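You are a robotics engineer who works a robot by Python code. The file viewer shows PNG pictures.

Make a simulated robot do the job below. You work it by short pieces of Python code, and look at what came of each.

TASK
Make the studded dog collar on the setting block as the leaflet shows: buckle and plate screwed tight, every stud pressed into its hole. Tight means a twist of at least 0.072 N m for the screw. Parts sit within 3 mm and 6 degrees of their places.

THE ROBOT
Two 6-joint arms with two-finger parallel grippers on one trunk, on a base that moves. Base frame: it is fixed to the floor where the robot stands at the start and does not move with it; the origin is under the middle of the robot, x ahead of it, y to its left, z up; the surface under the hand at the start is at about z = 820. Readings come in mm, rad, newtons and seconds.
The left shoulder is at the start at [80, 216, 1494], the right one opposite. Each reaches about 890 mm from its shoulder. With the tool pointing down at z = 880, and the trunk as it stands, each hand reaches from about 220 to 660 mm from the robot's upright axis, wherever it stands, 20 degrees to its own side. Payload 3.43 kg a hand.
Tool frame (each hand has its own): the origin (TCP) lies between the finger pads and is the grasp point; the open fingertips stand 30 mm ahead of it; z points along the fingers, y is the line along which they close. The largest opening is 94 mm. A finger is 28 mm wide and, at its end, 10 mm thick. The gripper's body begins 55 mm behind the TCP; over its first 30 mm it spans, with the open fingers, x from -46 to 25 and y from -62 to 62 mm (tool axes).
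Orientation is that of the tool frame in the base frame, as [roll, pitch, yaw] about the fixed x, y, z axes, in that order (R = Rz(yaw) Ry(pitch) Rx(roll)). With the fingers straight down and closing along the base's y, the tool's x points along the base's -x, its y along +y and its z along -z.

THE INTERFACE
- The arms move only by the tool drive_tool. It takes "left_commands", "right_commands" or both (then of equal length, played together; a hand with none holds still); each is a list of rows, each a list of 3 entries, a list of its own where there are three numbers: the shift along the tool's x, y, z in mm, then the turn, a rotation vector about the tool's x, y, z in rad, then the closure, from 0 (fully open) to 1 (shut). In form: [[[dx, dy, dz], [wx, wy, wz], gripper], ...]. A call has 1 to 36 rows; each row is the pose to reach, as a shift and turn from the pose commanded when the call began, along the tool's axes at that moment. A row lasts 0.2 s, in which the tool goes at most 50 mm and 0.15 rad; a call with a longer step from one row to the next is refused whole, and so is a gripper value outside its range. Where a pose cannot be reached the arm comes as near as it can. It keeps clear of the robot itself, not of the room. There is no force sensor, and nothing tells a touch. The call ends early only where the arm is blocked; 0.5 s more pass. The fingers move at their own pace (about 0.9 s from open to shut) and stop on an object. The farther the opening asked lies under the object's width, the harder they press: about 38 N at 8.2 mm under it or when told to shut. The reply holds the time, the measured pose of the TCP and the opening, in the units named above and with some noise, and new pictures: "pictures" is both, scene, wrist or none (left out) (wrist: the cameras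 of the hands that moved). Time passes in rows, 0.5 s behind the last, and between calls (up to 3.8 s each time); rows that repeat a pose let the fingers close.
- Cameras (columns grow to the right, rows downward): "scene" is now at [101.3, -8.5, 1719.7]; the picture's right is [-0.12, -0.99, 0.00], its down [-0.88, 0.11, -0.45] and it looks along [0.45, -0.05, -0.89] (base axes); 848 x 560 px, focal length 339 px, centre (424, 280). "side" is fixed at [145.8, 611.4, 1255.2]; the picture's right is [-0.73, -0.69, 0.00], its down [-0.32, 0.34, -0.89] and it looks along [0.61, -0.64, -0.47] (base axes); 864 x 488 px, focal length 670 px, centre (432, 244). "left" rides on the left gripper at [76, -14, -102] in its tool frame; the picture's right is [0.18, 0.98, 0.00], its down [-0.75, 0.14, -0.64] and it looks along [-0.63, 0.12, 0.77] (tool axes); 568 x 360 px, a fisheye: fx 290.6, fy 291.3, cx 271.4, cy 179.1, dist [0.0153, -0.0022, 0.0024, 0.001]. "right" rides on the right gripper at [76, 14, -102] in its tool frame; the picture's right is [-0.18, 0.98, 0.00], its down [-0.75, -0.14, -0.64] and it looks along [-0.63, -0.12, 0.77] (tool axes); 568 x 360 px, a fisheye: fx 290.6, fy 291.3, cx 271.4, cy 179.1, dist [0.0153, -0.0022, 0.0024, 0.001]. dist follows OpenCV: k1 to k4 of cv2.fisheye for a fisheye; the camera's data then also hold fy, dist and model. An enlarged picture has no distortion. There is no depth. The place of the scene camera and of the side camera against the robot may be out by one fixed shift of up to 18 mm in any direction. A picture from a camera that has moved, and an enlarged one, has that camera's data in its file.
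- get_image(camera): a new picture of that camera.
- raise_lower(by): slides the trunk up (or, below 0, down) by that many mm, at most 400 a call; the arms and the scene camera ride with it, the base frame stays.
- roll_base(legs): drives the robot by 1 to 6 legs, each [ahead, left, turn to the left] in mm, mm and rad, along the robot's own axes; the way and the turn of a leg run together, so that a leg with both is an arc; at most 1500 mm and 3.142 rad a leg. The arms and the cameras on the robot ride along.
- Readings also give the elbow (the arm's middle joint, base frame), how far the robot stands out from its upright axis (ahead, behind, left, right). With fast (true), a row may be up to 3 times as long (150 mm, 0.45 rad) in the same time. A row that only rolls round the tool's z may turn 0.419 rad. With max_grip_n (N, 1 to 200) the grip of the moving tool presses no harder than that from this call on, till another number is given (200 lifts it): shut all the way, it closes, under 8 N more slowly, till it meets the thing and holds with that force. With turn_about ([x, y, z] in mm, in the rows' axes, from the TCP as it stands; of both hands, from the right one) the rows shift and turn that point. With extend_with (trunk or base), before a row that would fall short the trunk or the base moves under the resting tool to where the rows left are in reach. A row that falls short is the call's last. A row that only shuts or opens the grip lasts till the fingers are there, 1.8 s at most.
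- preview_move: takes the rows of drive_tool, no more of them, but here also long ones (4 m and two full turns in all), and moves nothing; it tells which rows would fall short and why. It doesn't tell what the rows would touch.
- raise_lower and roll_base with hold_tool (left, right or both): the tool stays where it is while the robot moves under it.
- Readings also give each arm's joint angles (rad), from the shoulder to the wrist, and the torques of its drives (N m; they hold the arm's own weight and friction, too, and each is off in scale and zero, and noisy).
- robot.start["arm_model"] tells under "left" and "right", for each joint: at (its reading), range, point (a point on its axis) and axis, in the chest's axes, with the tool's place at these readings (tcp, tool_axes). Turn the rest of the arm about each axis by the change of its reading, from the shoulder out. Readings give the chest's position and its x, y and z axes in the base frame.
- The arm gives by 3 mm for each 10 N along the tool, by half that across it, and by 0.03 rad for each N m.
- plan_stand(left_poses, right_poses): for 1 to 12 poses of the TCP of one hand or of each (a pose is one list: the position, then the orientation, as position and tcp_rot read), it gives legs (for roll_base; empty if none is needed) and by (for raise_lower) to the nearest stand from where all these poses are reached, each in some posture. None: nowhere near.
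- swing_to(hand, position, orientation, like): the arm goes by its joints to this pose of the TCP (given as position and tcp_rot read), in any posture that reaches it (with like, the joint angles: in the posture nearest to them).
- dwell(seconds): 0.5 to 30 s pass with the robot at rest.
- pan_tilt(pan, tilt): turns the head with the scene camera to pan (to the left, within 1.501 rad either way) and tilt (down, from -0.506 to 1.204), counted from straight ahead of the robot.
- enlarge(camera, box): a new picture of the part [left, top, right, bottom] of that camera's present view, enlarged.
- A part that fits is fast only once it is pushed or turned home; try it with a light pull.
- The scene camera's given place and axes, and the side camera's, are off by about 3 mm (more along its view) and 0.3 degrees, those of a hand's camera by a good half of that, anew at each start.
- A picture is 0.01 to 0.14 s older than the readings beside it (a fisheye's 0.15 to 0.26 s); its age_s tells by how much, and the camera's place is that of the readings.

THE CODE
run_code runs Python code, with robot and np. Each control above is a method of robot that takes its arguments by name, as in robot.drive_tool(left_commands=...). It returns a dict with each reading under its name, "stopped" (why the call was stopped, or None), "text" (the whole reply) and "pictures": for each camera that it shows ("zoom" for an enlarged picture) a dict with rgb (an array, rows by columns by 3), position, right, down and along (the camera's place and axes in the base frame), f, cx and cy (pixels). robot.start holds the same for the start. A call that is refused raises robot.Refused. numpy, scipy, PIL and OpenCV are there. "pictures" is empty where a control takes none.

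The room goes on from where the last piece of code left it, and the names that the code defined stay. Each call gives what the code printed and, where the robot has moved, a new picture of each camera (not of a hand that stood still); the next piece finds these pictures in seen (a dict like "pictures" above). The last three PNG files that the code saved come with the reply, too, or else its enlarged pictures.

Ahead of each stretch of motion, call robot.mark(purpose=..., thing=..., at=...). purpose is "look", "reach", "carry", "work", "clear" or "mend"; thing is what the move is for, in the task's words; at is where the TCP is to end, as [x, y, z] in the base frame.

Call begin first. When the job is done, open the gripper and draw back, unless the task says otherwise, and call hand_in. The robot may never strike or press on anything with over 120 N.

Request:
begin()

```text
The code runs in /workdir/runs/start0.
time: 0.0
left_position: [607.5, 196.2, 1042.0]
left_tcp_rot: [3.141, 0.001, 3.141]
left_opening: 93.6
left_joint angles: [-0.035, 0.517, 0.0, 1.33, 0.0, -1.847, 0.035]
left_joint torques: [0.81, 17.48, 0.77, 6.15, 0.12, -0.14, 0.0]
left_elbow: [288.8, 209.3, 1200.4]
right_position: [529.7, -357.2, 1065.5]
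right_tcp_rot: [3.141, 0.0, 3.14]
right_opening: 93.7
right_joint angles: [0.302, 0.375, 0.0, 1.632, 0.0, -2.007, -0.302]
right_joint torques: [0.3, 14.06, 1.62, 7.77, -0.09, -0.15, -0.03]
right_elbow: [241.3, -264.4, 1170.7]
trunk travel left (down, up): [-825.0, 15.0]
robot x, y, heading: [0.1, 0.2, -0.003]
stands out: [653.0, 334.0, 305.0, 418.0]
chest position: [0.5, -0.1, 1494.0]
chest axes: [[1.0, 0.0, -0.0003], [0.0, 1.0, 0.0], [0.0003, 0.0, 1.0]]
head pan, tilt: [-0.119, 1.1]
at 0 s; pictures: scene, right, left, side
```

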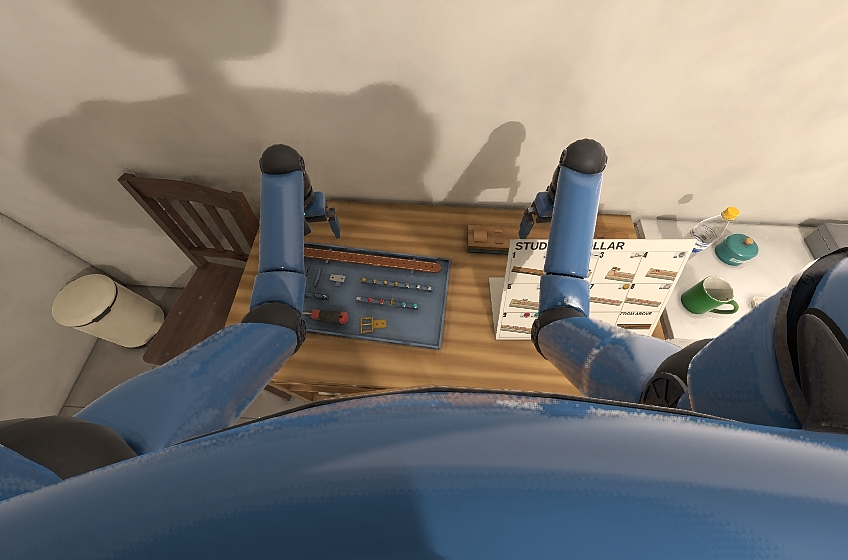

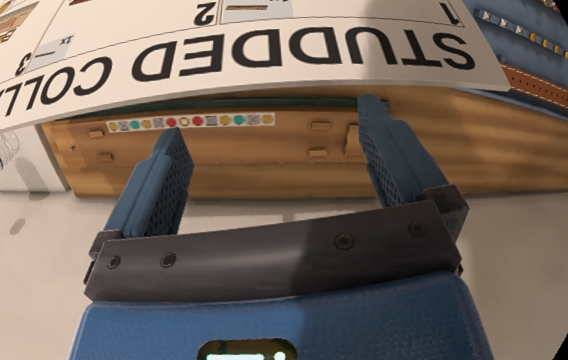

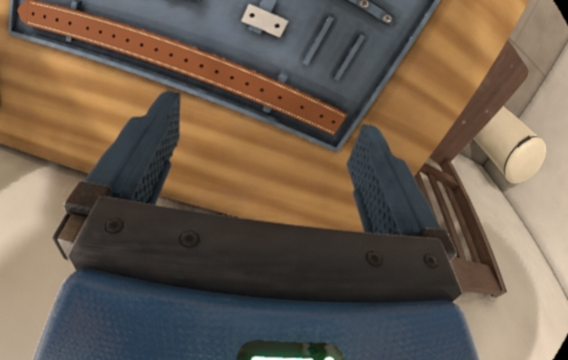

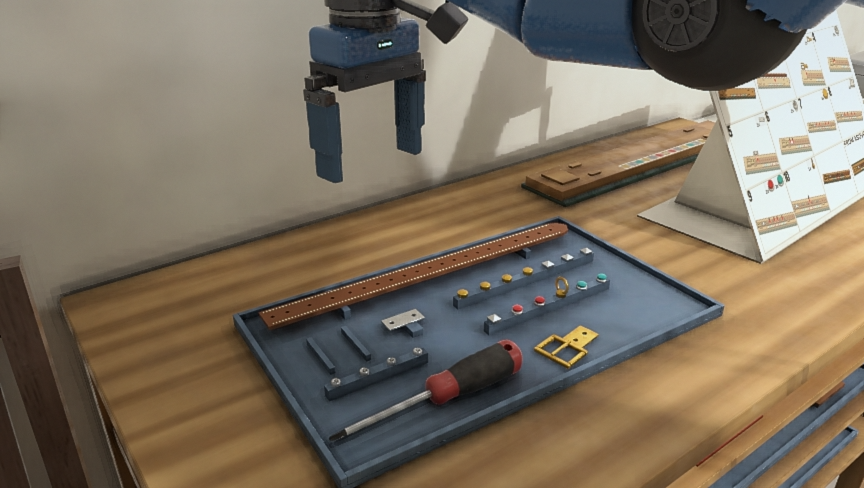

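```python
print(robot.start.keys())
print(robot.start['arm_model'])
from PIL import Image
import cv2
def zoom(cam,box,name):
    r=robot.enlarge(camera=cam,box=box)
    p=r['pictures']['zoom']
    Image.fromarray(p['rgb']).save(name)
    return p
z1=zoom('scene',[490,225,710,355],'z1.png')
z2=zoom('scene',[290,235,470,355],'z2.png')
z3=zoom('side',[690,10,864,270],'z3.png')
print({k:v for k,v in z1.items() if k!='rgb'}, z1['rgb'].shape)
```

```text
dict_keys(['stopped', 'text', 'time', 'left_position', 'left_tcp_rot', 'left_opening', 'left_joint angles', 'left_joint torques', 'left_elbow', 'right_position', 'right_tcp_rot', 'right_opening', 'right_joint angles', 'right_joint torques', 'right_elbow', 'trunk travel left (down, up)', 'robot x, y, heading', 'stands out', 'chest position', 'chest axes', 'head pan, tilt', 'pictures', 'arm_model'])
{'left': {'at': [-0.03526, 0.51644, 0.0, 1.33046, 0.0, -1.84691, 0.03508], 'range': [[-1.8675, 1.8675], [-1.15192, 2.16421], [0.0, 0.0], [0.03491, 2.56563], [-2.86234, 2.86234], [-2.00713, 2.00713], [-3.00197, 3.00197]], 'point': [[79.6, 215.7, 102.1], [79.6, 215.7, 0.2], [133.3, 213.8, -94.3], [290.7, 208.2, -296.6], [398.5, 204.4, -304.5], [606.1, 197.1, -245.6], [606.1, 197.1, -315.6]], 'axis': [[-0.0003, 0.0, 1.0], [-0.0352, -0.9994, 0.0], [0.0, 0.0, 0.0], [-0.0352, -0.9994, 0.0], [-0.9615, 0.0339, -0.2728], [-0.0352, -0.9994, 0.0], [-0.0002, 0.0, 1.0]], 'slides': [False, False, False, False, False, False, False], 'tcp': [606.1, 197.1, -450.6], 'tool_axes': [[-1.0, 0.0001, -0.0002], [0.0001, 1.0, 0.0], [0.0002, 0.0, -1.0]]}, 'right': {'at': [0.30194, 0.37577, 0.0, 1.63153, 0.0, -2.0073, -0.30194], 'range': [[-1.8675, 1.8675], [-1.15192, 2.16421], [0.0, 0.0], [0.03491, 2.56563], [-2.86234, 2.86234], [-2.00713, 2.00713], [-3.00197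, 3.00197]], 'point': [[79.6, -215.6, 102.1], [79.6, -215.6, 0.2], [117.7, -227.4, -100.9], [239.6, -265.4, -323.3], [342.4, -297.4, -313.8], [529.2, -355.6, -222.5], [529.3, -355.6, -292.5]], 'axis': [[0.0003, 0.0, -1.0], [-0.2973, -0.9548, 0.0], [0.0, 0.0, 0.0], [-0.2973, -0.9548, 0.0], [0.8651, -0.2694, 0.4231], [-0.2974, -0.9548, 0.0], [0.0003, -0.0001, -1.0]], 'slides': [False, False, False, False, False, False, False], 'tcp': [529.3, -355.6, -427.5], 'tool_axes': [[-1.0, 0.0, -0.0003], [0.0, 1.0, -0.0001], [0.0003, -0.0001, -1.0]]}}
{'position': array([ 101.3,   -8.5, 1719.7]), 'right': array([-0.1185, -0.9929,  0.    ]), 'down': array([-0.8847,  0.1056, -0.4541]), 'along': array([ 0.4509, -0.0538, -0.8909]), 'f': 1305.4, 'cx': -254.4, 'cy': 241.5, 'age_s': 0.03} (560, 848, 3)
at 0 s; pictures: z1.png, z2.png, z3.png
```

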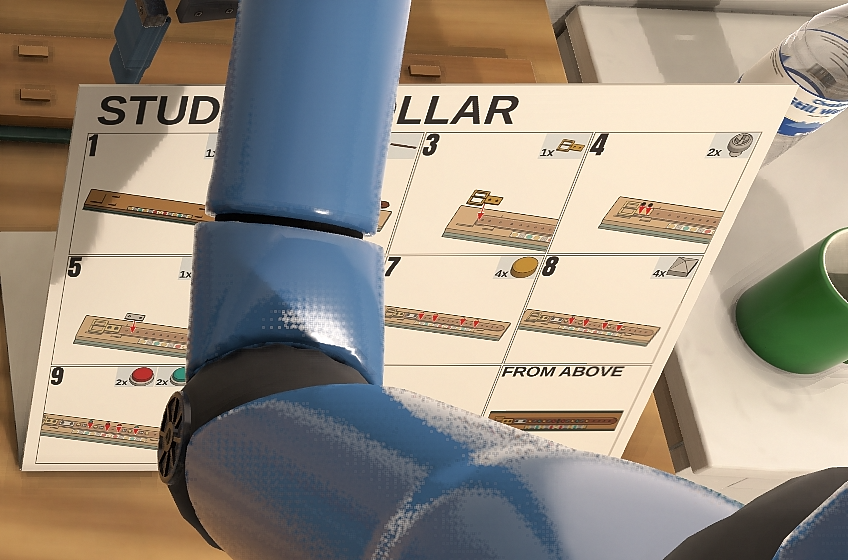

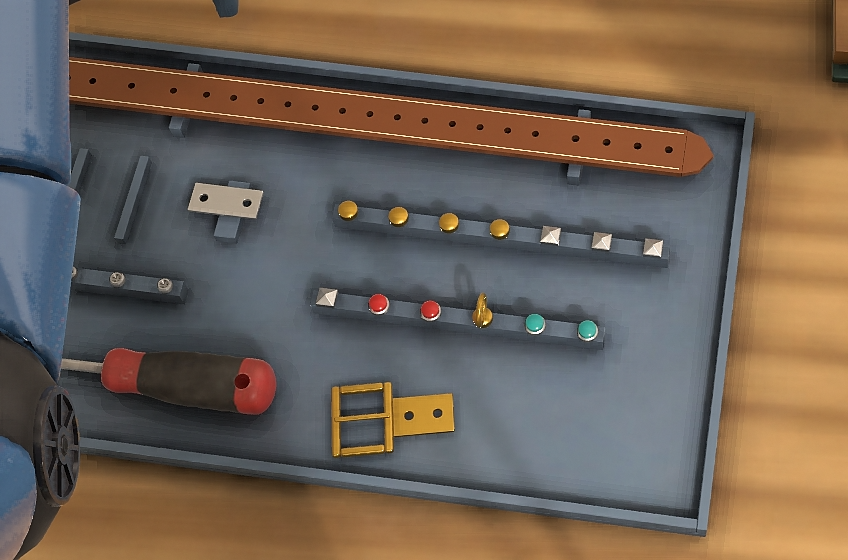

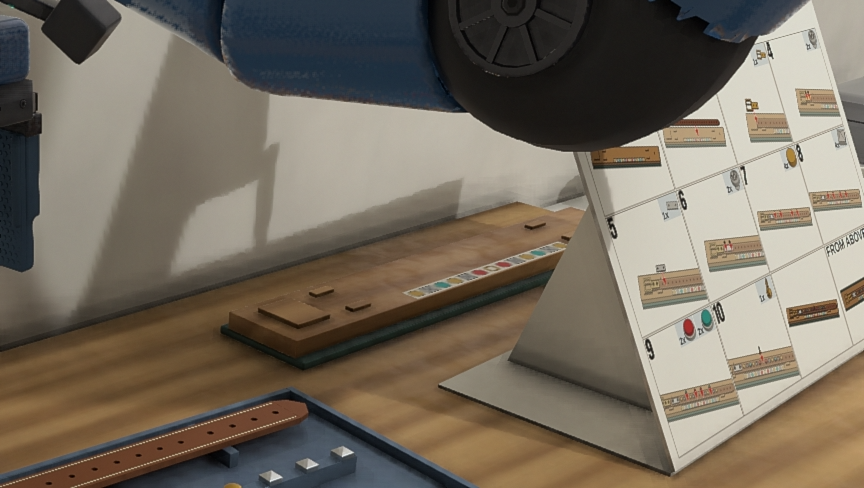

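```python
z1=zoom('side',[715,65,864,165],'z1.png')
z2=zoom('side',[735,150,864,245],'z2.png')
z3=zoom('scene',[590,250,690,345],'z3.png')
```

```text
at 0 s; pictures: z1.png, z2.png, z3.png
```

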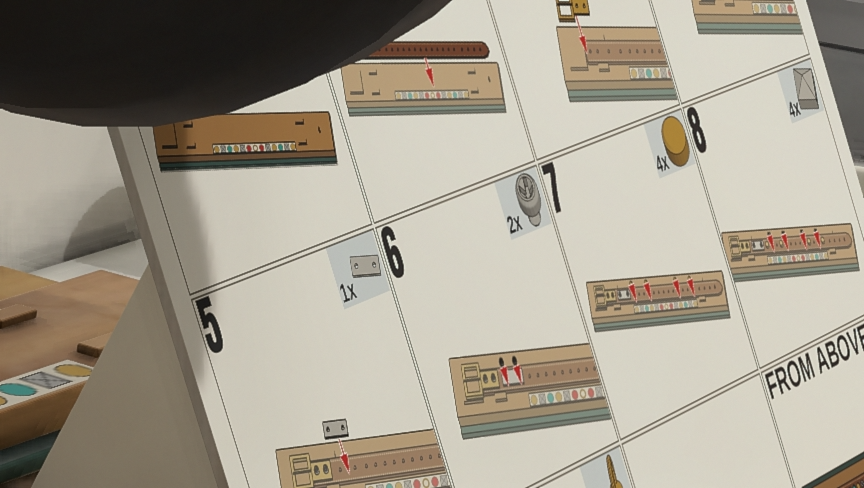

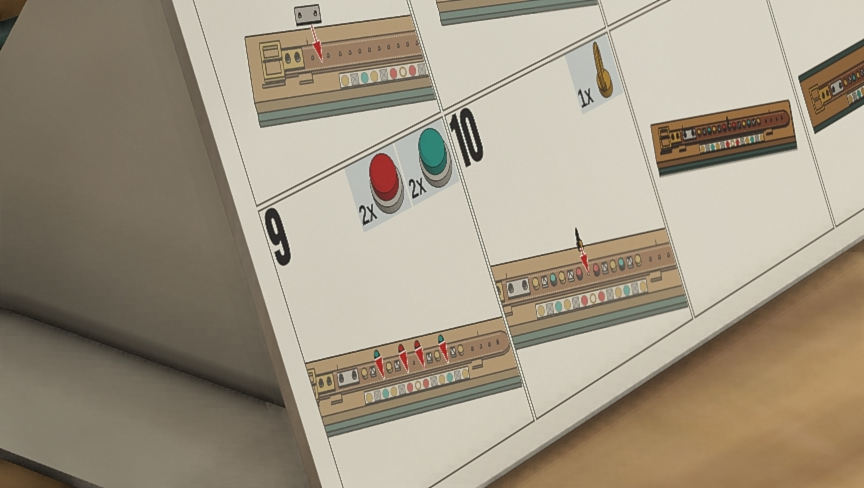

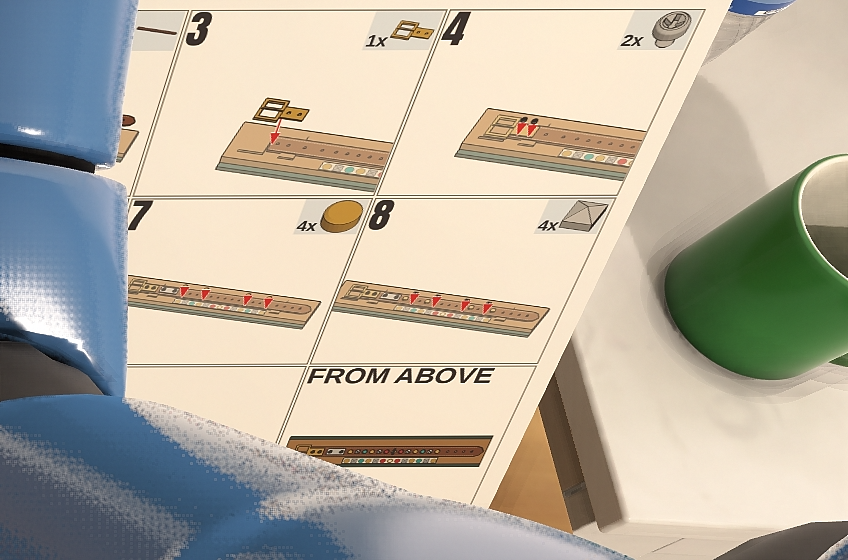

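```python
z1=zoom('right',[40,80,300,190],'z1.png')
z2=zoom('side',[300,300,450,400],'z2.png')
z3=zoom('side',[440,230,630,340],'z3.png')
print({k:v for k,v in z1.items() if k!='rgb'}, z1['rgb'].shape)
for c,p in robot.start['pictures'].items(): print(c,{k:v for k,v in p.items() if k!='rgb'})
```

```text
{'position': array([ 454.9, -342. , 1167.3]), 'right': array([0.1842, 0.9829, 0.0012]), 'down': array([ 0.7528, -0.1419,  0.6428]), 'along': array([ 0.6319, -0.1175, -0.7661]), 'f': 488.6, 'cx': 517.8, 'cy': 382.9, 'age_s': 0.231} (568, 568, 3)
scene {'position': array([ 101.3,   -8.5, 1719.7]), 'right': array([-0.1185, -0.9929,  0.    ]), 'down': array([-0.8847,  0.1056, -0.4541]), 'along': array([ 0.4509, -0.0538, -0.8909]), 'f': 338.7, 'cx': 424.0, 'cy': 280.0, 'age_s': 0.03}
right {'position': array([ 454.9, -342. , 1167.3]), 'right': array([0.1842, 0.9829, 0.0012]), 'down': array([ 0.7528, -0.1419,  0.6428]), 'along': array([ 0.6319, -0.1175, -0.7661]), 'f': 290.6, 'cx': 271.4, 'cy': 179.1, 'fy': 291.3, 'dist': array([ 0.0153, -0.0022,  0.0024,  0.001 ]), 'model': 'fisheye', 'age_s': 0.231}
left {'position': array([ 530.7,  183.3, 1146.6]), 'right': array([-0.1852,  0.9827,  0.001 ]), 'down': array([0.7542, 0.1414, 0.6413]), 'along': array([ 0.63  ,  0.1195, -0.7673]), 'f': 290.6, 'cx': 271.4, 'cy': 179.1, 'fy': 291.3, 'dist': array([ 0.0153, -0.0022,  0.0024,  0.001 ]), 'model': 'fisheye', 'age_s': 0.19}
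side {'position': array([ 145.8,  611.4, 1255.2]), 'right': array([-0.728 , -0.6856,  0.    ]), 'down': array([-0.319 ,  0.3387, -0.8852]), 'along': array([ 0.6069, -0.6444, -0.4652]), 'f': 670.4, 'cx': 432.0, 'cy': 244.0, 'age_s': 0.069}
at 0 s; pictures: z1.png, z2.png, z3.png
```

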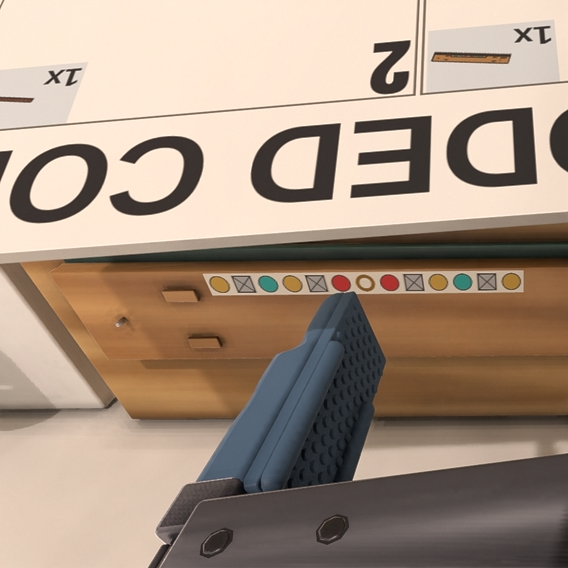

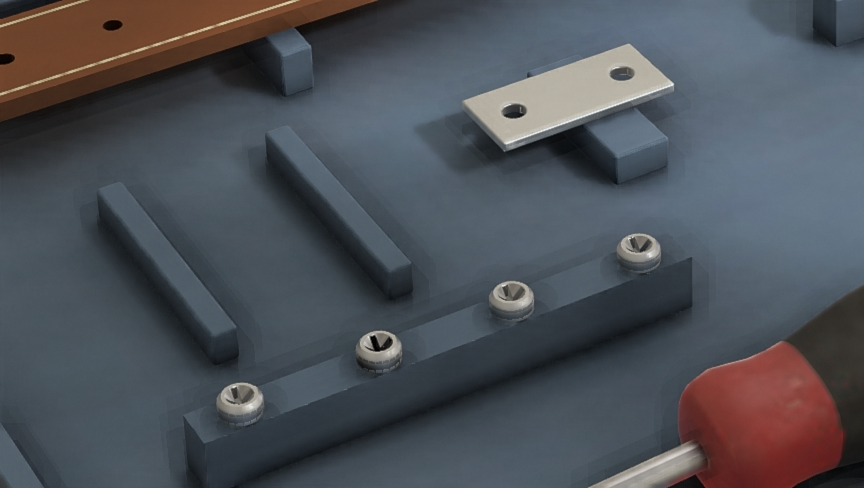

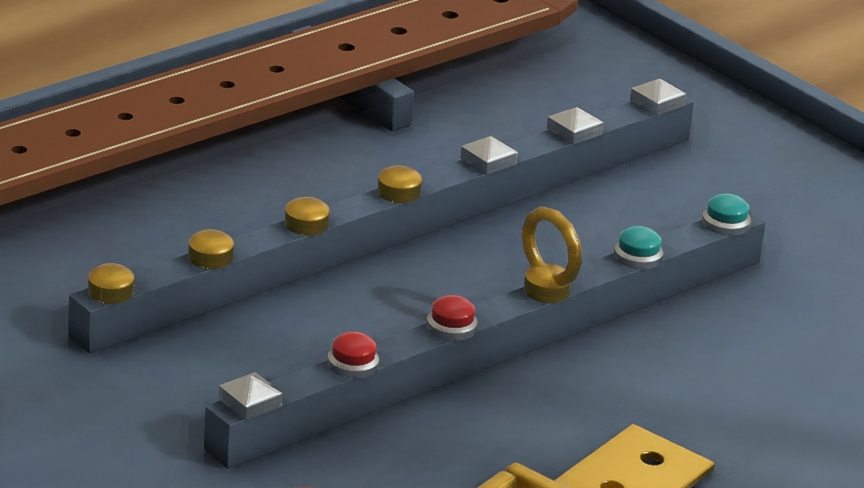

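```python
z1=zoom('side',[520,310,620,380],'z1.png')
z2=zoom('side',[310,325,540,455],'z2.png')
z3=zoom('scene',[345,300,405,345],'z3.png')
```

```text
at 0 s; pictures: z1.png, z2.png, z3.png
```

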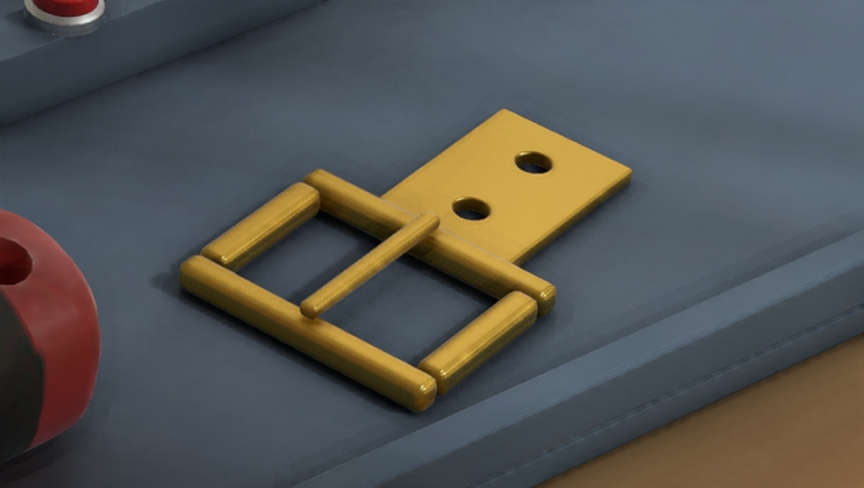

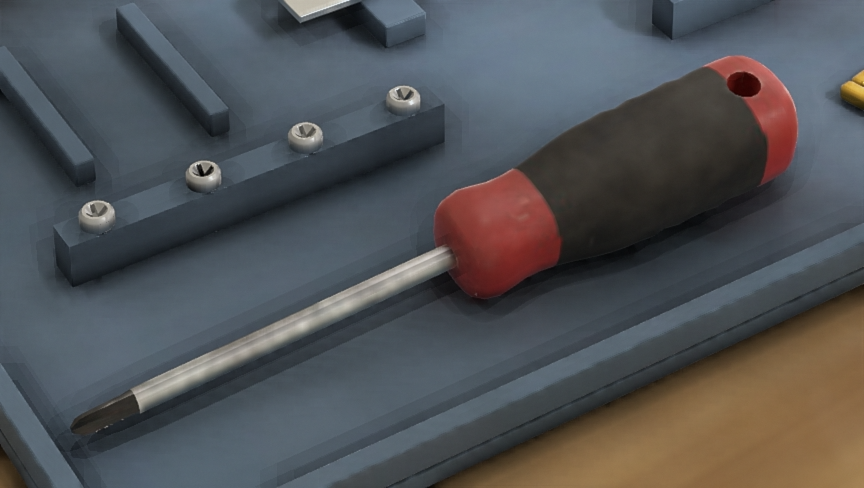

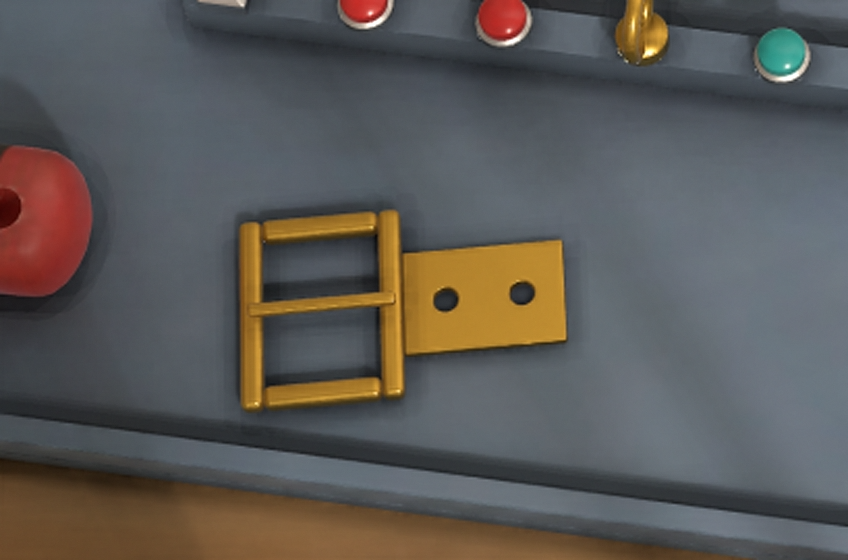

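```python
import os
helper = r'''
import numpy as np, cv2
from PIL import Image, ImageDraw
from scipy.spatial.transform import Rotation as Rot
def ray(p,u,v):
    if p.get('model')=='fisheye':
        K=np.array([[p['f'],0,p['cx']],[0,p['fy'],p['cy']],[0,0,1.]])
        x=(u-p['cx'])/p['f']; y=(v-p['cy'])/p['fy']; td=np.hypot(x,y); th=td; k=p['dist']
        for _ in range(20):
            f=th*(1+k[0]*th**2+k[1]*th**4+k[2]*th**6+k[3]*th**8)-td
            df=1+3*k[0]*th**2+5*k[1]*th**4+7*k[2]*th**6+9*k[3]*th**8
            th-=f/df
        s=np.sin(th)/max(td,1e-9); d=np.array([x*s,y*s,np.cos(th)])
    else:
        d=np.array([(u-p['cx'])/p['f'],(v-p['cy'])/p['f'],1.])
    w=d[0]*np.array(p['right'])+d[1]*np.array(p['down'])+d[2]*np.array(p['along'])
    return np.array(p['position'],float),w/np.linalg.norm(w)
def proj(p,X):
    X=np.asarray(X,float); d=X-np.array(p['position'])
    x=d@np.array(p['right']); y=d@np.array(p['down']); z=d@np.array(p['along'])
    if p.get('model')=='fisheye':
        r=np.hypot(x,y); th=np.arctan2(r,z); k=p['dist']
        td=th*(1+k[0]*th**2+k[1]*th**4+k[2]*th**6+k[3]*th**8)
        return np.stack([p['cx']+p['f']*td*x/r,p['cy']+p['fy']*td*y/r],-1)
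    return np.stack([p['cx']+p['f']*x/z,p['cy']+p['f']*y/z],-1)
def onz(p,u,v,z):
    o,d=ray(p,u,v); return o+d*(z-o[2])/d[2]
def tri(*obs):
    A=np.zeros((3,3)); b=np.zeros(3); R=[]
    for p,u,v in obs:
        o,d=ray(p,u,v); M=np.eye(3)-np.outer(d,d); A+=M; b+=M@o; R.append((o,M))
    X=np.linalg.solve(A,b)
    return X,[round(float(np.linalg.norm(M@(X-o))),2) for o,M in R]
'''
open('helper.py','w').write(helper); exec(helper)
np.set_printoptions(precision=2,suppress=True,linewidth=150)
S0=robot.start['pictures']
zs_buckle=z3; zd_buckle=z1; zd_driver=z2
print('buckle holes',tri((z3,446,299),(z1,471,208)),tri((z3,522,293),(z1,533,162)))
zsc=zoom('scene',[290,235,470,355],'z2.png')
zsd=zoom('side',[440,230,630,340],'z3.png')
zsd2=zoom('side',[300,300,450,400],'z3.png')
A=[(348,209),(398,215),(448,222),(499,228),(550,235),(601,241),(653,247),(326,297),(378,302),(430,309),(535,322),(588,328)]
B=[(111,276),(211,241),(307,209),(400,177),(489,150),(575,120),(658,92),(250,391),(354,345),(453,308),(639,238),(728,205)]
for a,b in zip(A,B): print(tri((zsc,*a),(zsd,*b)))
print('plate',tri((zsc,204,198),(zsd2,514,111)),tri((zsc,247,203),(zsd2,622,73)))
print('screws',tri((zsc,117,279),(zsd2,512,293)),tri((zsc,164,285),(zsd2,639,245)))
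sc=S0['scene'];sd=S0['side']
print('leaflet top', onz(sc,510,239,1030))
print('table', tri((sc,450,260),(sd,560,218)), tri((sc,441,349),(sd,724,308)))
print('leaflet base', tri((sc,495,339),(sd,761,262)), tri((sc,489,277),(sd,638,214)))
```

```text
buckle holes (array([431.75,  83.69, 834.46]), [1.96, 1.96]) (array([431.24,  66.92, 834.49]), [2.04, 2.04])
(array([565.36, 112.36, 849.51]), [2.18, 2.18])
(array([557.27,  81.76, 849.93]), [2.14, 2.14])
(array([548.9 ,  51.44, 849.96]), [2.25, 2.25])
(array([540.98,  20.54, 850.03]), [2.2, 2.2])
(array([532.99, -10.17, 848.97]), [2.17, 2.17])
(array([525.05, -40.84, 849.22]), [2.12, 2.12])
(array([517.35, -72.02, 848.86]), [2.07, 2.07])
(array([507.58, 127.78, 848.53]), [1.97, 1.97])
(array([499.75,  96.59, 850.43]), [2.01, 2.01])
(array([491.61,  65.89, 850.49]), [2.14, 2.14])
(array([475.88,   4.2 , 850.45]), [2.23, 2.23])
(array([468.02, -26.84, 850.52]), [2.0, 2.0])
plate (array([587.8 , 202.78, 842.06]), [2.24, 2.24]) (array([580.83, 175.94, 842.32]), [2.15, 2.15])
screws (array([534.97, 253.49, 848.2 ]), [2.28, 2.28]) (array([527.33, 224.98, 848.55]), [2.19, 2.19])
leaflet top [ 536.86 -271.44 1030.  ]
table (array([ 605.94, -146.81,  840.35]), [1.69, 1.69]) (array([341.24, -82.06, 836.26]), [2.07, 2.07])
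leaflet base (array([ 352.78, -231.6 ,  830.64]), [2.16, 2.16]) (array([ 539.53, -253.94,  831.59]), [1.51, 1.51])
at 0 s; pictures: z2.png, z3.png
```

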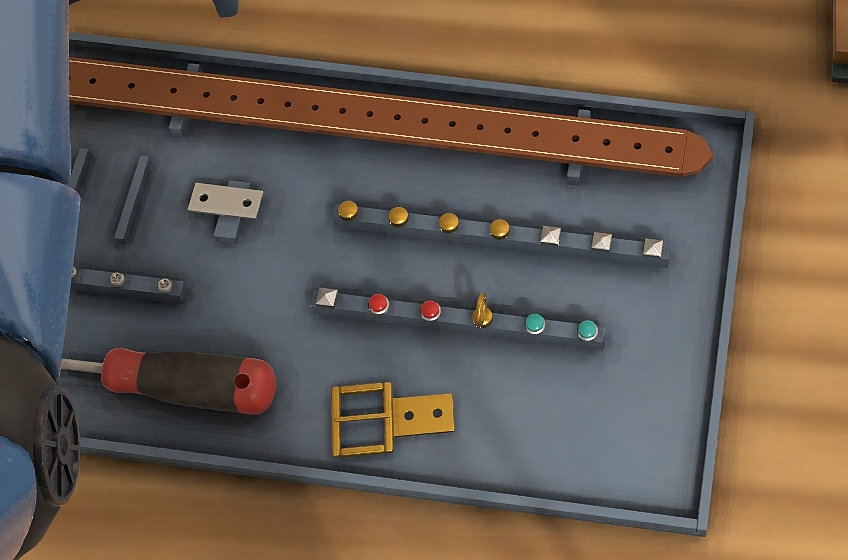

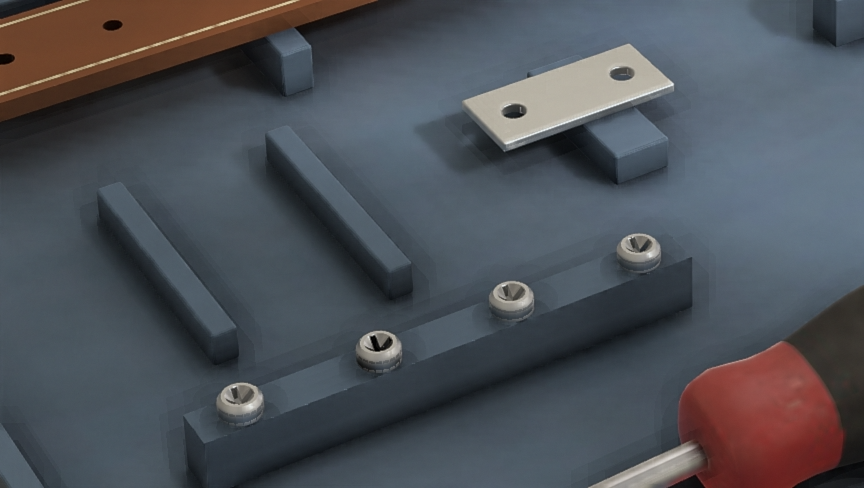

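```python
zb_sc=zoom('scene',[455,200,545,260],'z1.png')
zb_sd=zoom('side',[515,110,725,215],'z2.png')
zb_r=zoom('right',[260,60,520,200],'z3.png')
```

```text
at 0 s; pictures: z1.png, z2.png, z3.png
```

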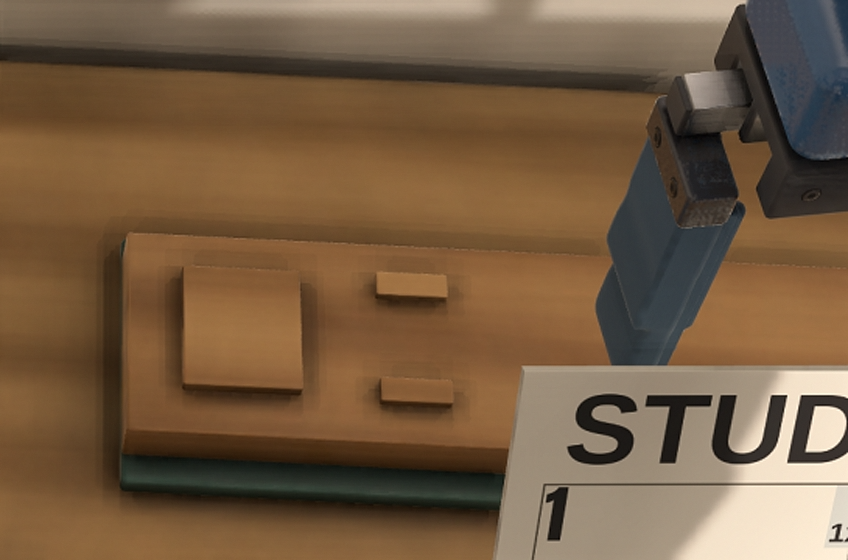

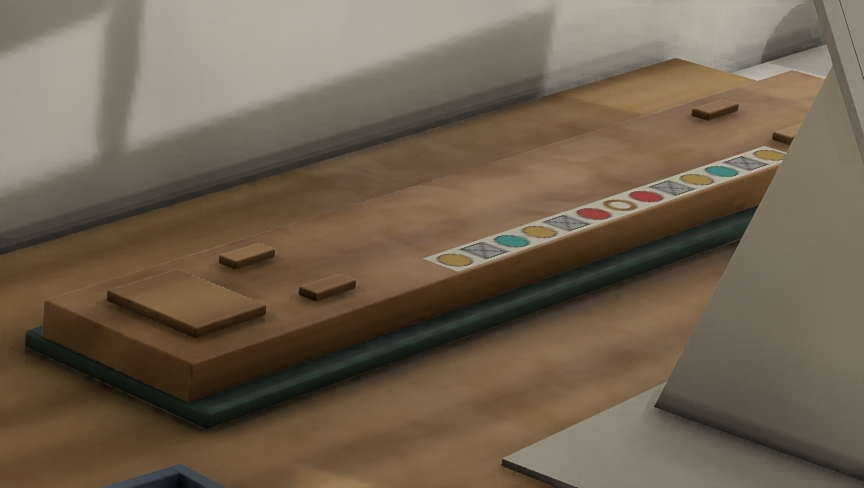

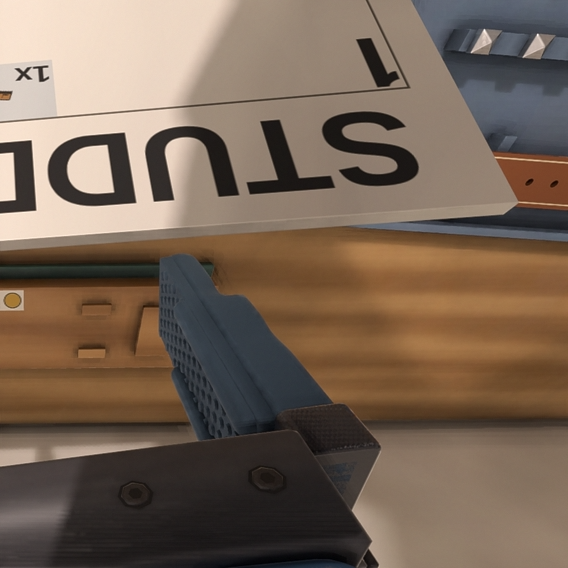

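```python
print('block near-left top',tri((zb_sc,124,429),(zb_sd,190,362)))
print('block far-left top',tri((zb_sc,129,234),(zb_sd,45,302)))
print('pad',tri((zb_sc,184,385),(zb_sd,197,329)),tri((zb_sc,302,389),(zb_sd,265,306)),tri((zb_sc,184,266),(zb_sd,108,291)))
print('guide near',tri((zb_sc,417,389),(zb_sd,327,282)),'far',tri((zb_sc,412,285),(zb_sd,247,251)))
print('guide near sc+r',tri((zb_sc,417,389),(zb_r,97,310)),'far',tri((zb_sc,412,285),(zb_r,92,353)))
print('guide near sd+r',tri((zb_sd,327,282),(zb_r,97,310)),'far',tri((zb_sd,247,251),(zb_r,92,353)))
print('leaflet corner sc+r',tri((zb_sc,524,367),(zb_r,518,204)))
print('pyr', tri((zsc,653,247),(zb_r,484,41)),tri((zsd,658,92),(zb_r,484,41)))
zl=zoom('left',[200,0,400,140],'z1.png')
zl2=zoom('left',[0,0,200,100],'z2.png')
zr2=zoom('right',[40,100,160,190],'z3.png')
```

```text
block near-left top (array([ 643.24, -206.11,  851.75]), [3.01, 3.01])
block far-left top (array([ 720.85, -222.08,  849.45]), [2.7, 2.7])
pad (array([ 655.26, -227.87,  855.07]), [2.69, 2.69]) (array([ 649.49, -265.92,  854.69]), [2.76, 2.76]) (array([ 701.86, -236.61,  855.03]), [2.7, 2.7])
guide near (array([ 644.81, -303.07,  855.11]), [2.79, 2.79]) far (array([ 685.73, -310.38,  855.04]), [3.06, 3.06])
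guide near sc+r (array([ 654.76, -311.22,  831.83]), [1.23, 1.23]) far (array([ 697.78, -319.03,  831.06]), [0.47, 0.47])
guide near sd+r (array([ 647.82, -311.72,  850.26]), [4.76, 4.76]) far (array([ 689.5 , -319.07,  849.9 ]), [4.88, 4.88])
leaflet corner sc+r (array([ 501.28, -253.46, 1080.14]), [2.46, 2.46])
pyr (array([518.74, -74.38, 834.17]), [3.18, 3.18]) (array([518.94, -80.65, 843.17]), [5.06, 5.06])
at 0 s; pictures: z1.png, z2.png, z3.png
```

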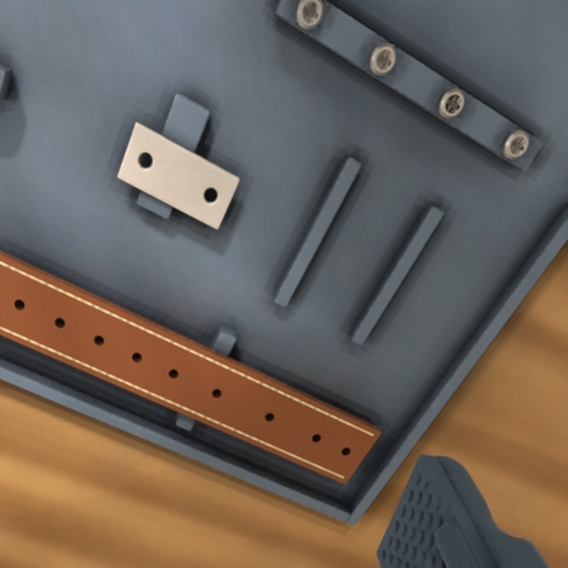

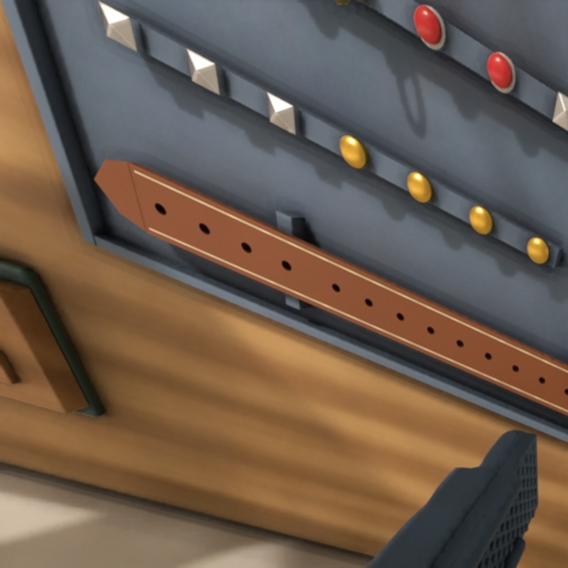

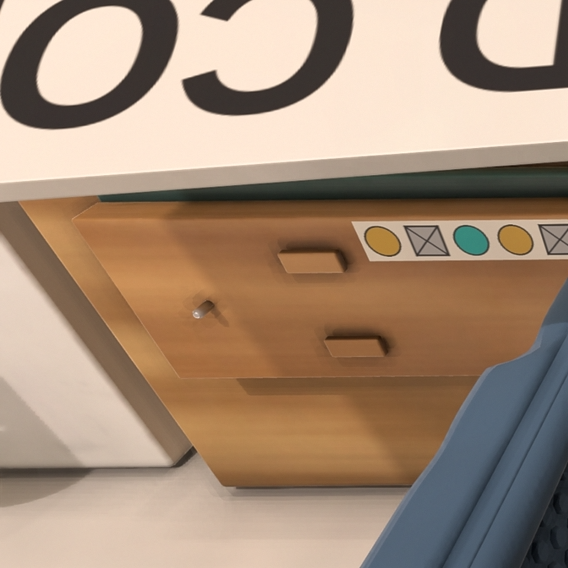

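```python
zg=zoom('side',[280,60,460,200],'z1.png')
zt=zoom('side',[640,330,864,488],'z2.png')
zt2=zoom('scene',[200,300,680,440],'z3.png')
for i in range(5):
    r=robot.get_image(camera='left')
    print({k:v for k,v in r.items() if k not in('pictures','text')})
print(r['text'])
```

```text
{'stopped': None, 'taken': ''}
{'stopped': None, 'taken': ''}
{'stopped': None, 'taken': ''}
{'stopped': None, 'taken': ''}
{'stopped': None, 'taken': ''}
taken
at 0 s; pictures: z1.png, z2.png, z3.png
```

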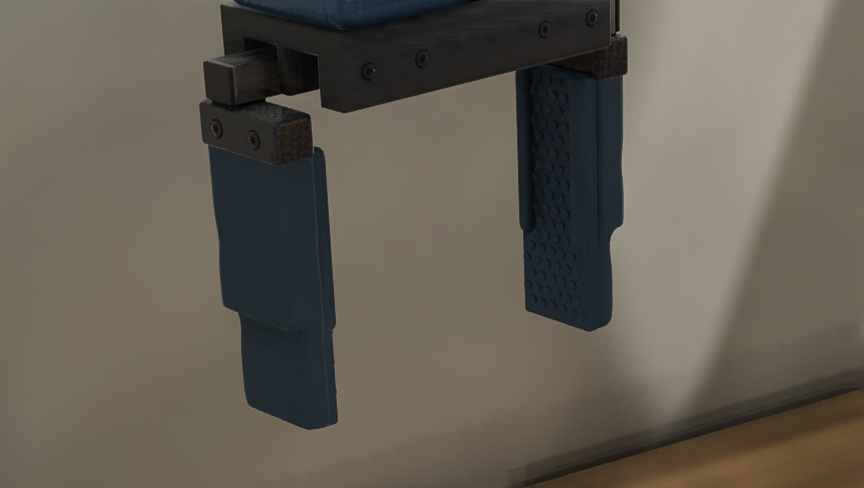

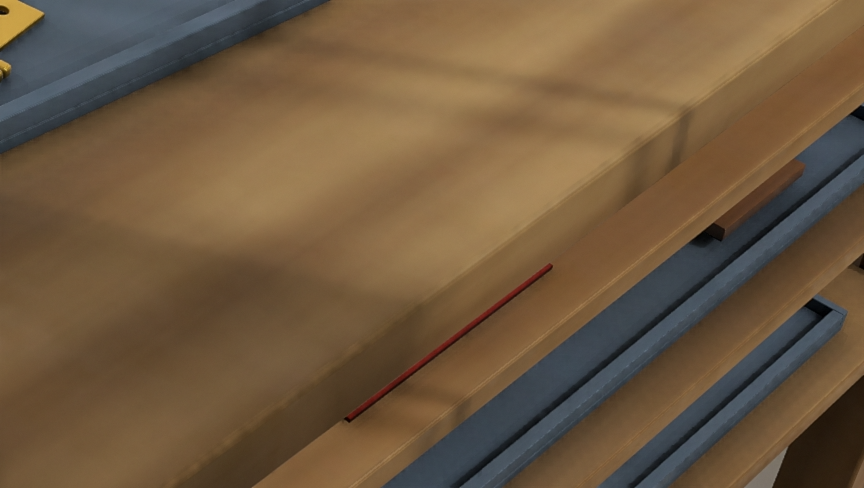

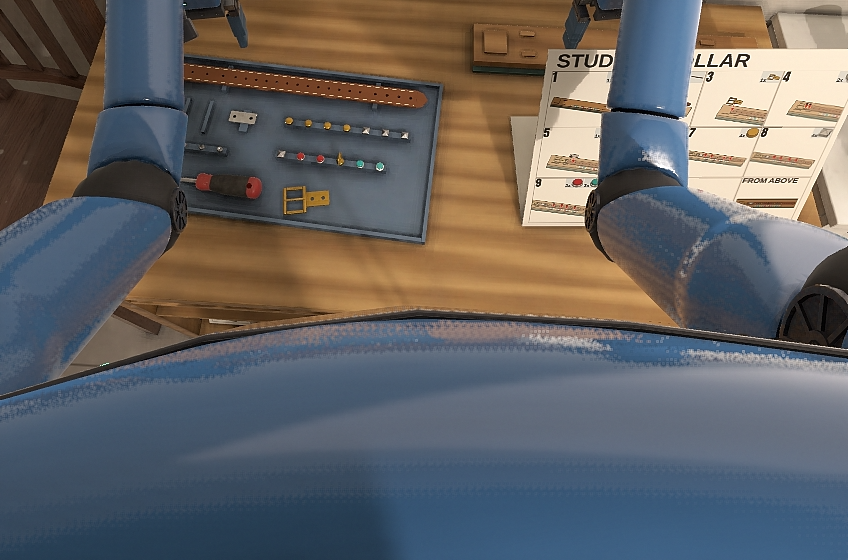

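```python
from scipy.optimize import least_squares
zr1=zoom('right',[40,80,300,190],'z1.png')
obs=[] # (point name, cam name, picture, u, v)
def add(n,c,p,u,v): obs.append((n,c,p,u,v))
names=['g1','g2','g3','g4','p1','p2','p3','p4','r1','r2','t1','t2']
for n,a,b in zip(names,A,B): add(n,'scene',zsc,*a); add(n,'side',zsd,*b)
for n,uv in zip(['g1','g2','g3','g4','p1','p2','p3','r1','r2'],[(538,249),(481,219),(419,186),(352,150),(279,109),(199,67),(113,21),(500,70),(428,22)]): add(n,'left',zl2,*uv)
add('pl1','scene',zsc,204,198);add('pl1','side',zsd2,514,111);add('pl1','left',zl,210.5,195)
add('pl2','scene',zsc,247,203);add('pl2','side',zsd2,622,73);add('pl2','left',zl,145.5,160)
add('s3','scene',zsc,117,279);add('s3','side',zsd2,512,293);add('s3','left',zl,383,59)
add('s4','scene',zsc,164,285);add('s4','side',zsd2,639,245);add('s4','left',zl,310,12)
add('s2','side',zsd2,379,343);add('s2','left',zl,452,103)
add('s1','side',zsd2,240,395);add('s1','left',zl,516,144)
add('p3','right',zb_r,484,41);add('p2','right',zb_r,539,46)
add('gn','scene',zb_sc,417,389);add('gn','side',zb_sd,327,282);add('gn','right',zb_r,97,310)
add('gf','scene',zb_sc,412,285);add('gf','side',zb_sd,247,251);add('gf','right',zb_r,92,353)
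add('lc','scene',zb_sc,524,367);add('lc','right',zb_r,518,204)
sd_strip=[(455,260),(484,250),(512,241),(539,232),(566,223),(594,214),(620,205),(646,196),(671,188),(697,180),(722,171),(746,163),(770,155)]
r_strip=[(511,281.5),(486.5,282),(462,282),(438,282.5),(414,282.5),(389.5,283),(365.5,283),(341,283.5),(317,283.5),(292,284),(268,284),(244,284),(220,284.5)]
for i,(a,b) in enumerate(zip(sd_strip,r_strip)): add(f'st{i}','side',zb_sd,*a); add(f'st{i}','right',zr1,*b)
add('gf2','side',zb_sd,715,106);add('gf2','right',zr2,354,347)
add('bh1','scene',zs_buckle,446,299);add('bh1','side',zd_buckle,471,208)
add('bh2','scene',zs_buckle,522,293);add('bh2','side',zd_buckle,533,162)
for n,a,b in zip(['h_a','h_b','h_c','h_d'],[(669,149.5),(637.5,146),(606.5,142.5),(575.5,138.5)],[(160,208.5),(204.5,228.5),(246,247),(286.5,265.5)]):
    add(n,'scene',zsc,*a);add(n,'left',zl2,*b)
add('h_d','side',zsd,347,47);add('h_c','side',zsd,399,31);add('h_b','side',zsd,450,15)
pn=sorted(set(o[0] for o in obs)); cams=['scene','side','left','right']
def adj(p,dt,dr):
    q=dict(p); R=Rot.from_rotvec(dr).as_matrix()
    q['position']=np.array(p['position'])+dt
    for k in('right','down','along'): q[k]=R@np.array(p[k])
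    return q
X0=np.array([tri(*[(o[2],o[3],o[4]) for o in obs if o[0]==n])[0] for n in pn])
def unpack(x):
    sh=x[:3]; C={c:(x[3+6*i:6+6*i]+(sh if i<2 else 0),x[6+6*i:9+6*i]) for i,c in enumerate(cams)}
    return sh,C,x[27:].reshape(-1,3)
def res(x):
    sh,C,X=unpack(x); r=[sh/10]
    for i in range(4):
        s=1 if i<2 else .55
        r+= [x[3+6*i:6+6*i]/(2.5*s),x[6+6*i:9+6*i]/(0.004*s)]
    for n,c,p,u,v in obs:
        r.append((proj(adj(p,*C[c]),X[pn.index(n)])-[u,v])/1.5)
    return np.concatenate(r)
sol=least_squares(res,np.r_[np.zeros(27),X0.ravel()],loss='soft_l1')
sh,C0,X=unpack(sol.x); print(sh,{c:(v[0],v[1]*1000) for c,v in C0.items()},np.sqrt(np.mean(sol.fun[27:]**2))*1.5)
P0=dict(zip(pn,X))
for n in pn: print(n,P0[n])
fx=lambda p,c: adj(p,*C0[c])
print('table',tri((fx(sc,'scene'),495,339),(fx(sd,'side'),761,262)),tri((fx(sc,'scene'),489,277),(fx(sd,'side'),638,214)))
for uv in [(270,383),(350,385),(430,387),(325,197),(632,215)]: print(uv,onz(fx(sc,'scene'),*uv,820))
print('leaflet right top',onz(fx(sc,'scene'),697,240,P0['lc'][2]))
print('pin',onz(fx(zr2,'right'),207,306,P0['st12'][2]))
```

```text
[-8.84 -2.42 -2.13] {'scene': (array([-9.82, -3.34, -1.57]), array([-2.9 , -5.63,  2.46])), 'side': (array([-8.33, -1.66, -2.83]), array([-0.35,  4.31,  2.38])), 'left': (array([ 1.61, -0.79, -2.24]), array([ 1.03, -1.29,  0.62])), 'right': (array([-1.24,  0.86,  2.55]), array([ 2.14,  1.84, -0.24]))} 0.41227174752745155
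bh1 [426.99  78.75 827.87]
bh2 [426.54  61.87 827.94]
g1 [561.62 108.09 842.71]
g2 [553.65  77.21 843.08]
g3 [545.55  46.38 843.01]
g4 [537.53  15.33 843.18]
gf [ 685.06 -318.65  847.63]
gf2 [ 629.97 -629.05  848.05]
gn [ 643.58 -311.18  847.88]
h_a [581.91 -96.6  841.25]
h_b [586.64 -77.   841.71]
h_c [591.44 -57.65 841.78]
h_d [596.48 -38.31 841.81]
lc [ 495.93 -256.45 1085.41]
p1 [529.01 -15.49 842.59]
p2 [521.23 -46.75 842.7 ]
p3 [513.37 -78.25 842.28]
p4 [503.41 123.28 841.67]
pl1 [584.63 198.96 834.66]
pl2 [577.58 171.85 834.93]
r1 [495.69  91.94 843.62]
r2 [487.36  61.33 844.04]
s1 [546.11 308.32 841.1 ]
s2 [538.63 279.2  841.1 ]
s3 [531.22 249.95 841.01]
s4 [523.74 220.99 841.19]
st0 [ 624.06 -377.33  844.03]
st1 [ 620.89 -395.22  844.25]
st10 [ 592.23 -554.37  844.75]
st11 [ 589.05 -571.75  844.81]
st12 [ 585.91 -589.31  844.92]
st2 [ 617.78 -413.05  844.06]
st3 [ 614.87 -430.65  843.98]
st4 [ 611.65 -448.07  844.07]
st5 [ 608.2  -466.    844.23]
st6 [ 605.   -483.35  844.46]
st7 [ 601.95 -501.25  844.59]
st8 [ 598.87 -518.77  844.42]
st9 [ 595.72 -537.33  844.11]
t1 [471.83  -1.13 843.97]
t2 [463.82 -32.43 844.04]
table (array([ 348.16, -238.65,  824.69]), [0.03, 0.03]) (array([ 536.88, -261.41,  824.79]), [0.92, 0.92])
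(270, 383) [301.39 361.21 820.  ]
(350, 385) [272.53 156.6  820.  ]
(430, 387) [243.79 -47.13 820.  ]
(325, 197) [908.54 231.14 820.  ]
(632, 215) [ 714.58 -781.9   820.  ]
leaflet right top [ 446.33 -671.7  1085.41]
pin [ 600.2  -680.84  844.92]
at 0 s; pictures: z1.png
```

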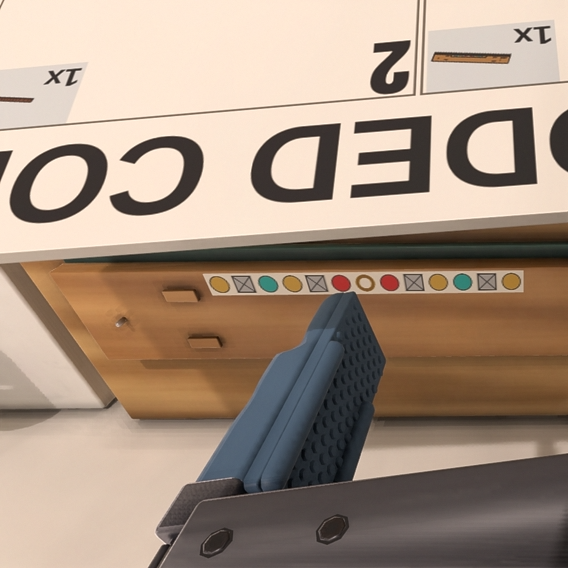

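```python
zt=zoom('scene',[210,360,350,440],'z1.png')
zt2=zoom('scene',[620,180,848,420],'z2.png')
zt3=zoom('side',[0,250,300,488],'z3.png')
rot=[np.pi,0,np.pi-0.178]
print(robot.plan_stand(right_poses=[[625,-594,880]+rot,[660,-380,880]+rot,[513,-78,868]+rot,[561,108,868]+rot]))
print(robot.plan_stand(right_poses=[[625,-594,880]+rot,[660,-380,880]+rot]))
print(robot.plan_stand(left_poses=[[546,308,868]+rot,[670,-290,880]+rot]))
```

```text
{'stopped': None, 'text': 'legs: None\nby: None', 'legs': None, 'by': None, 'pictures': {}}
{'stopped': None, 'text': 'legs: [[-75.0, -225.0, 0.0], [0.0, 0.0, 0.524]]\nby: -200.0', 'legs': [[-75.0, -225.0, 0.0], [0.0, 0.0, 0.524]], 'by': -200.0, 'pictures': {}}
{'stopped': None, 'text': 'legs: [[-75.0, -75.0, 0.0], [0.0, 0.0, -1.047]]\nby: -200.0', 'legs': [[-75.0, -75.0, 0.0], [0.0, 0.0, -1.047]], 'by': -200.0, 'pictures': {}}
at 0 s; pictures: scene, side, z1.png, z2.png, z3.png
```

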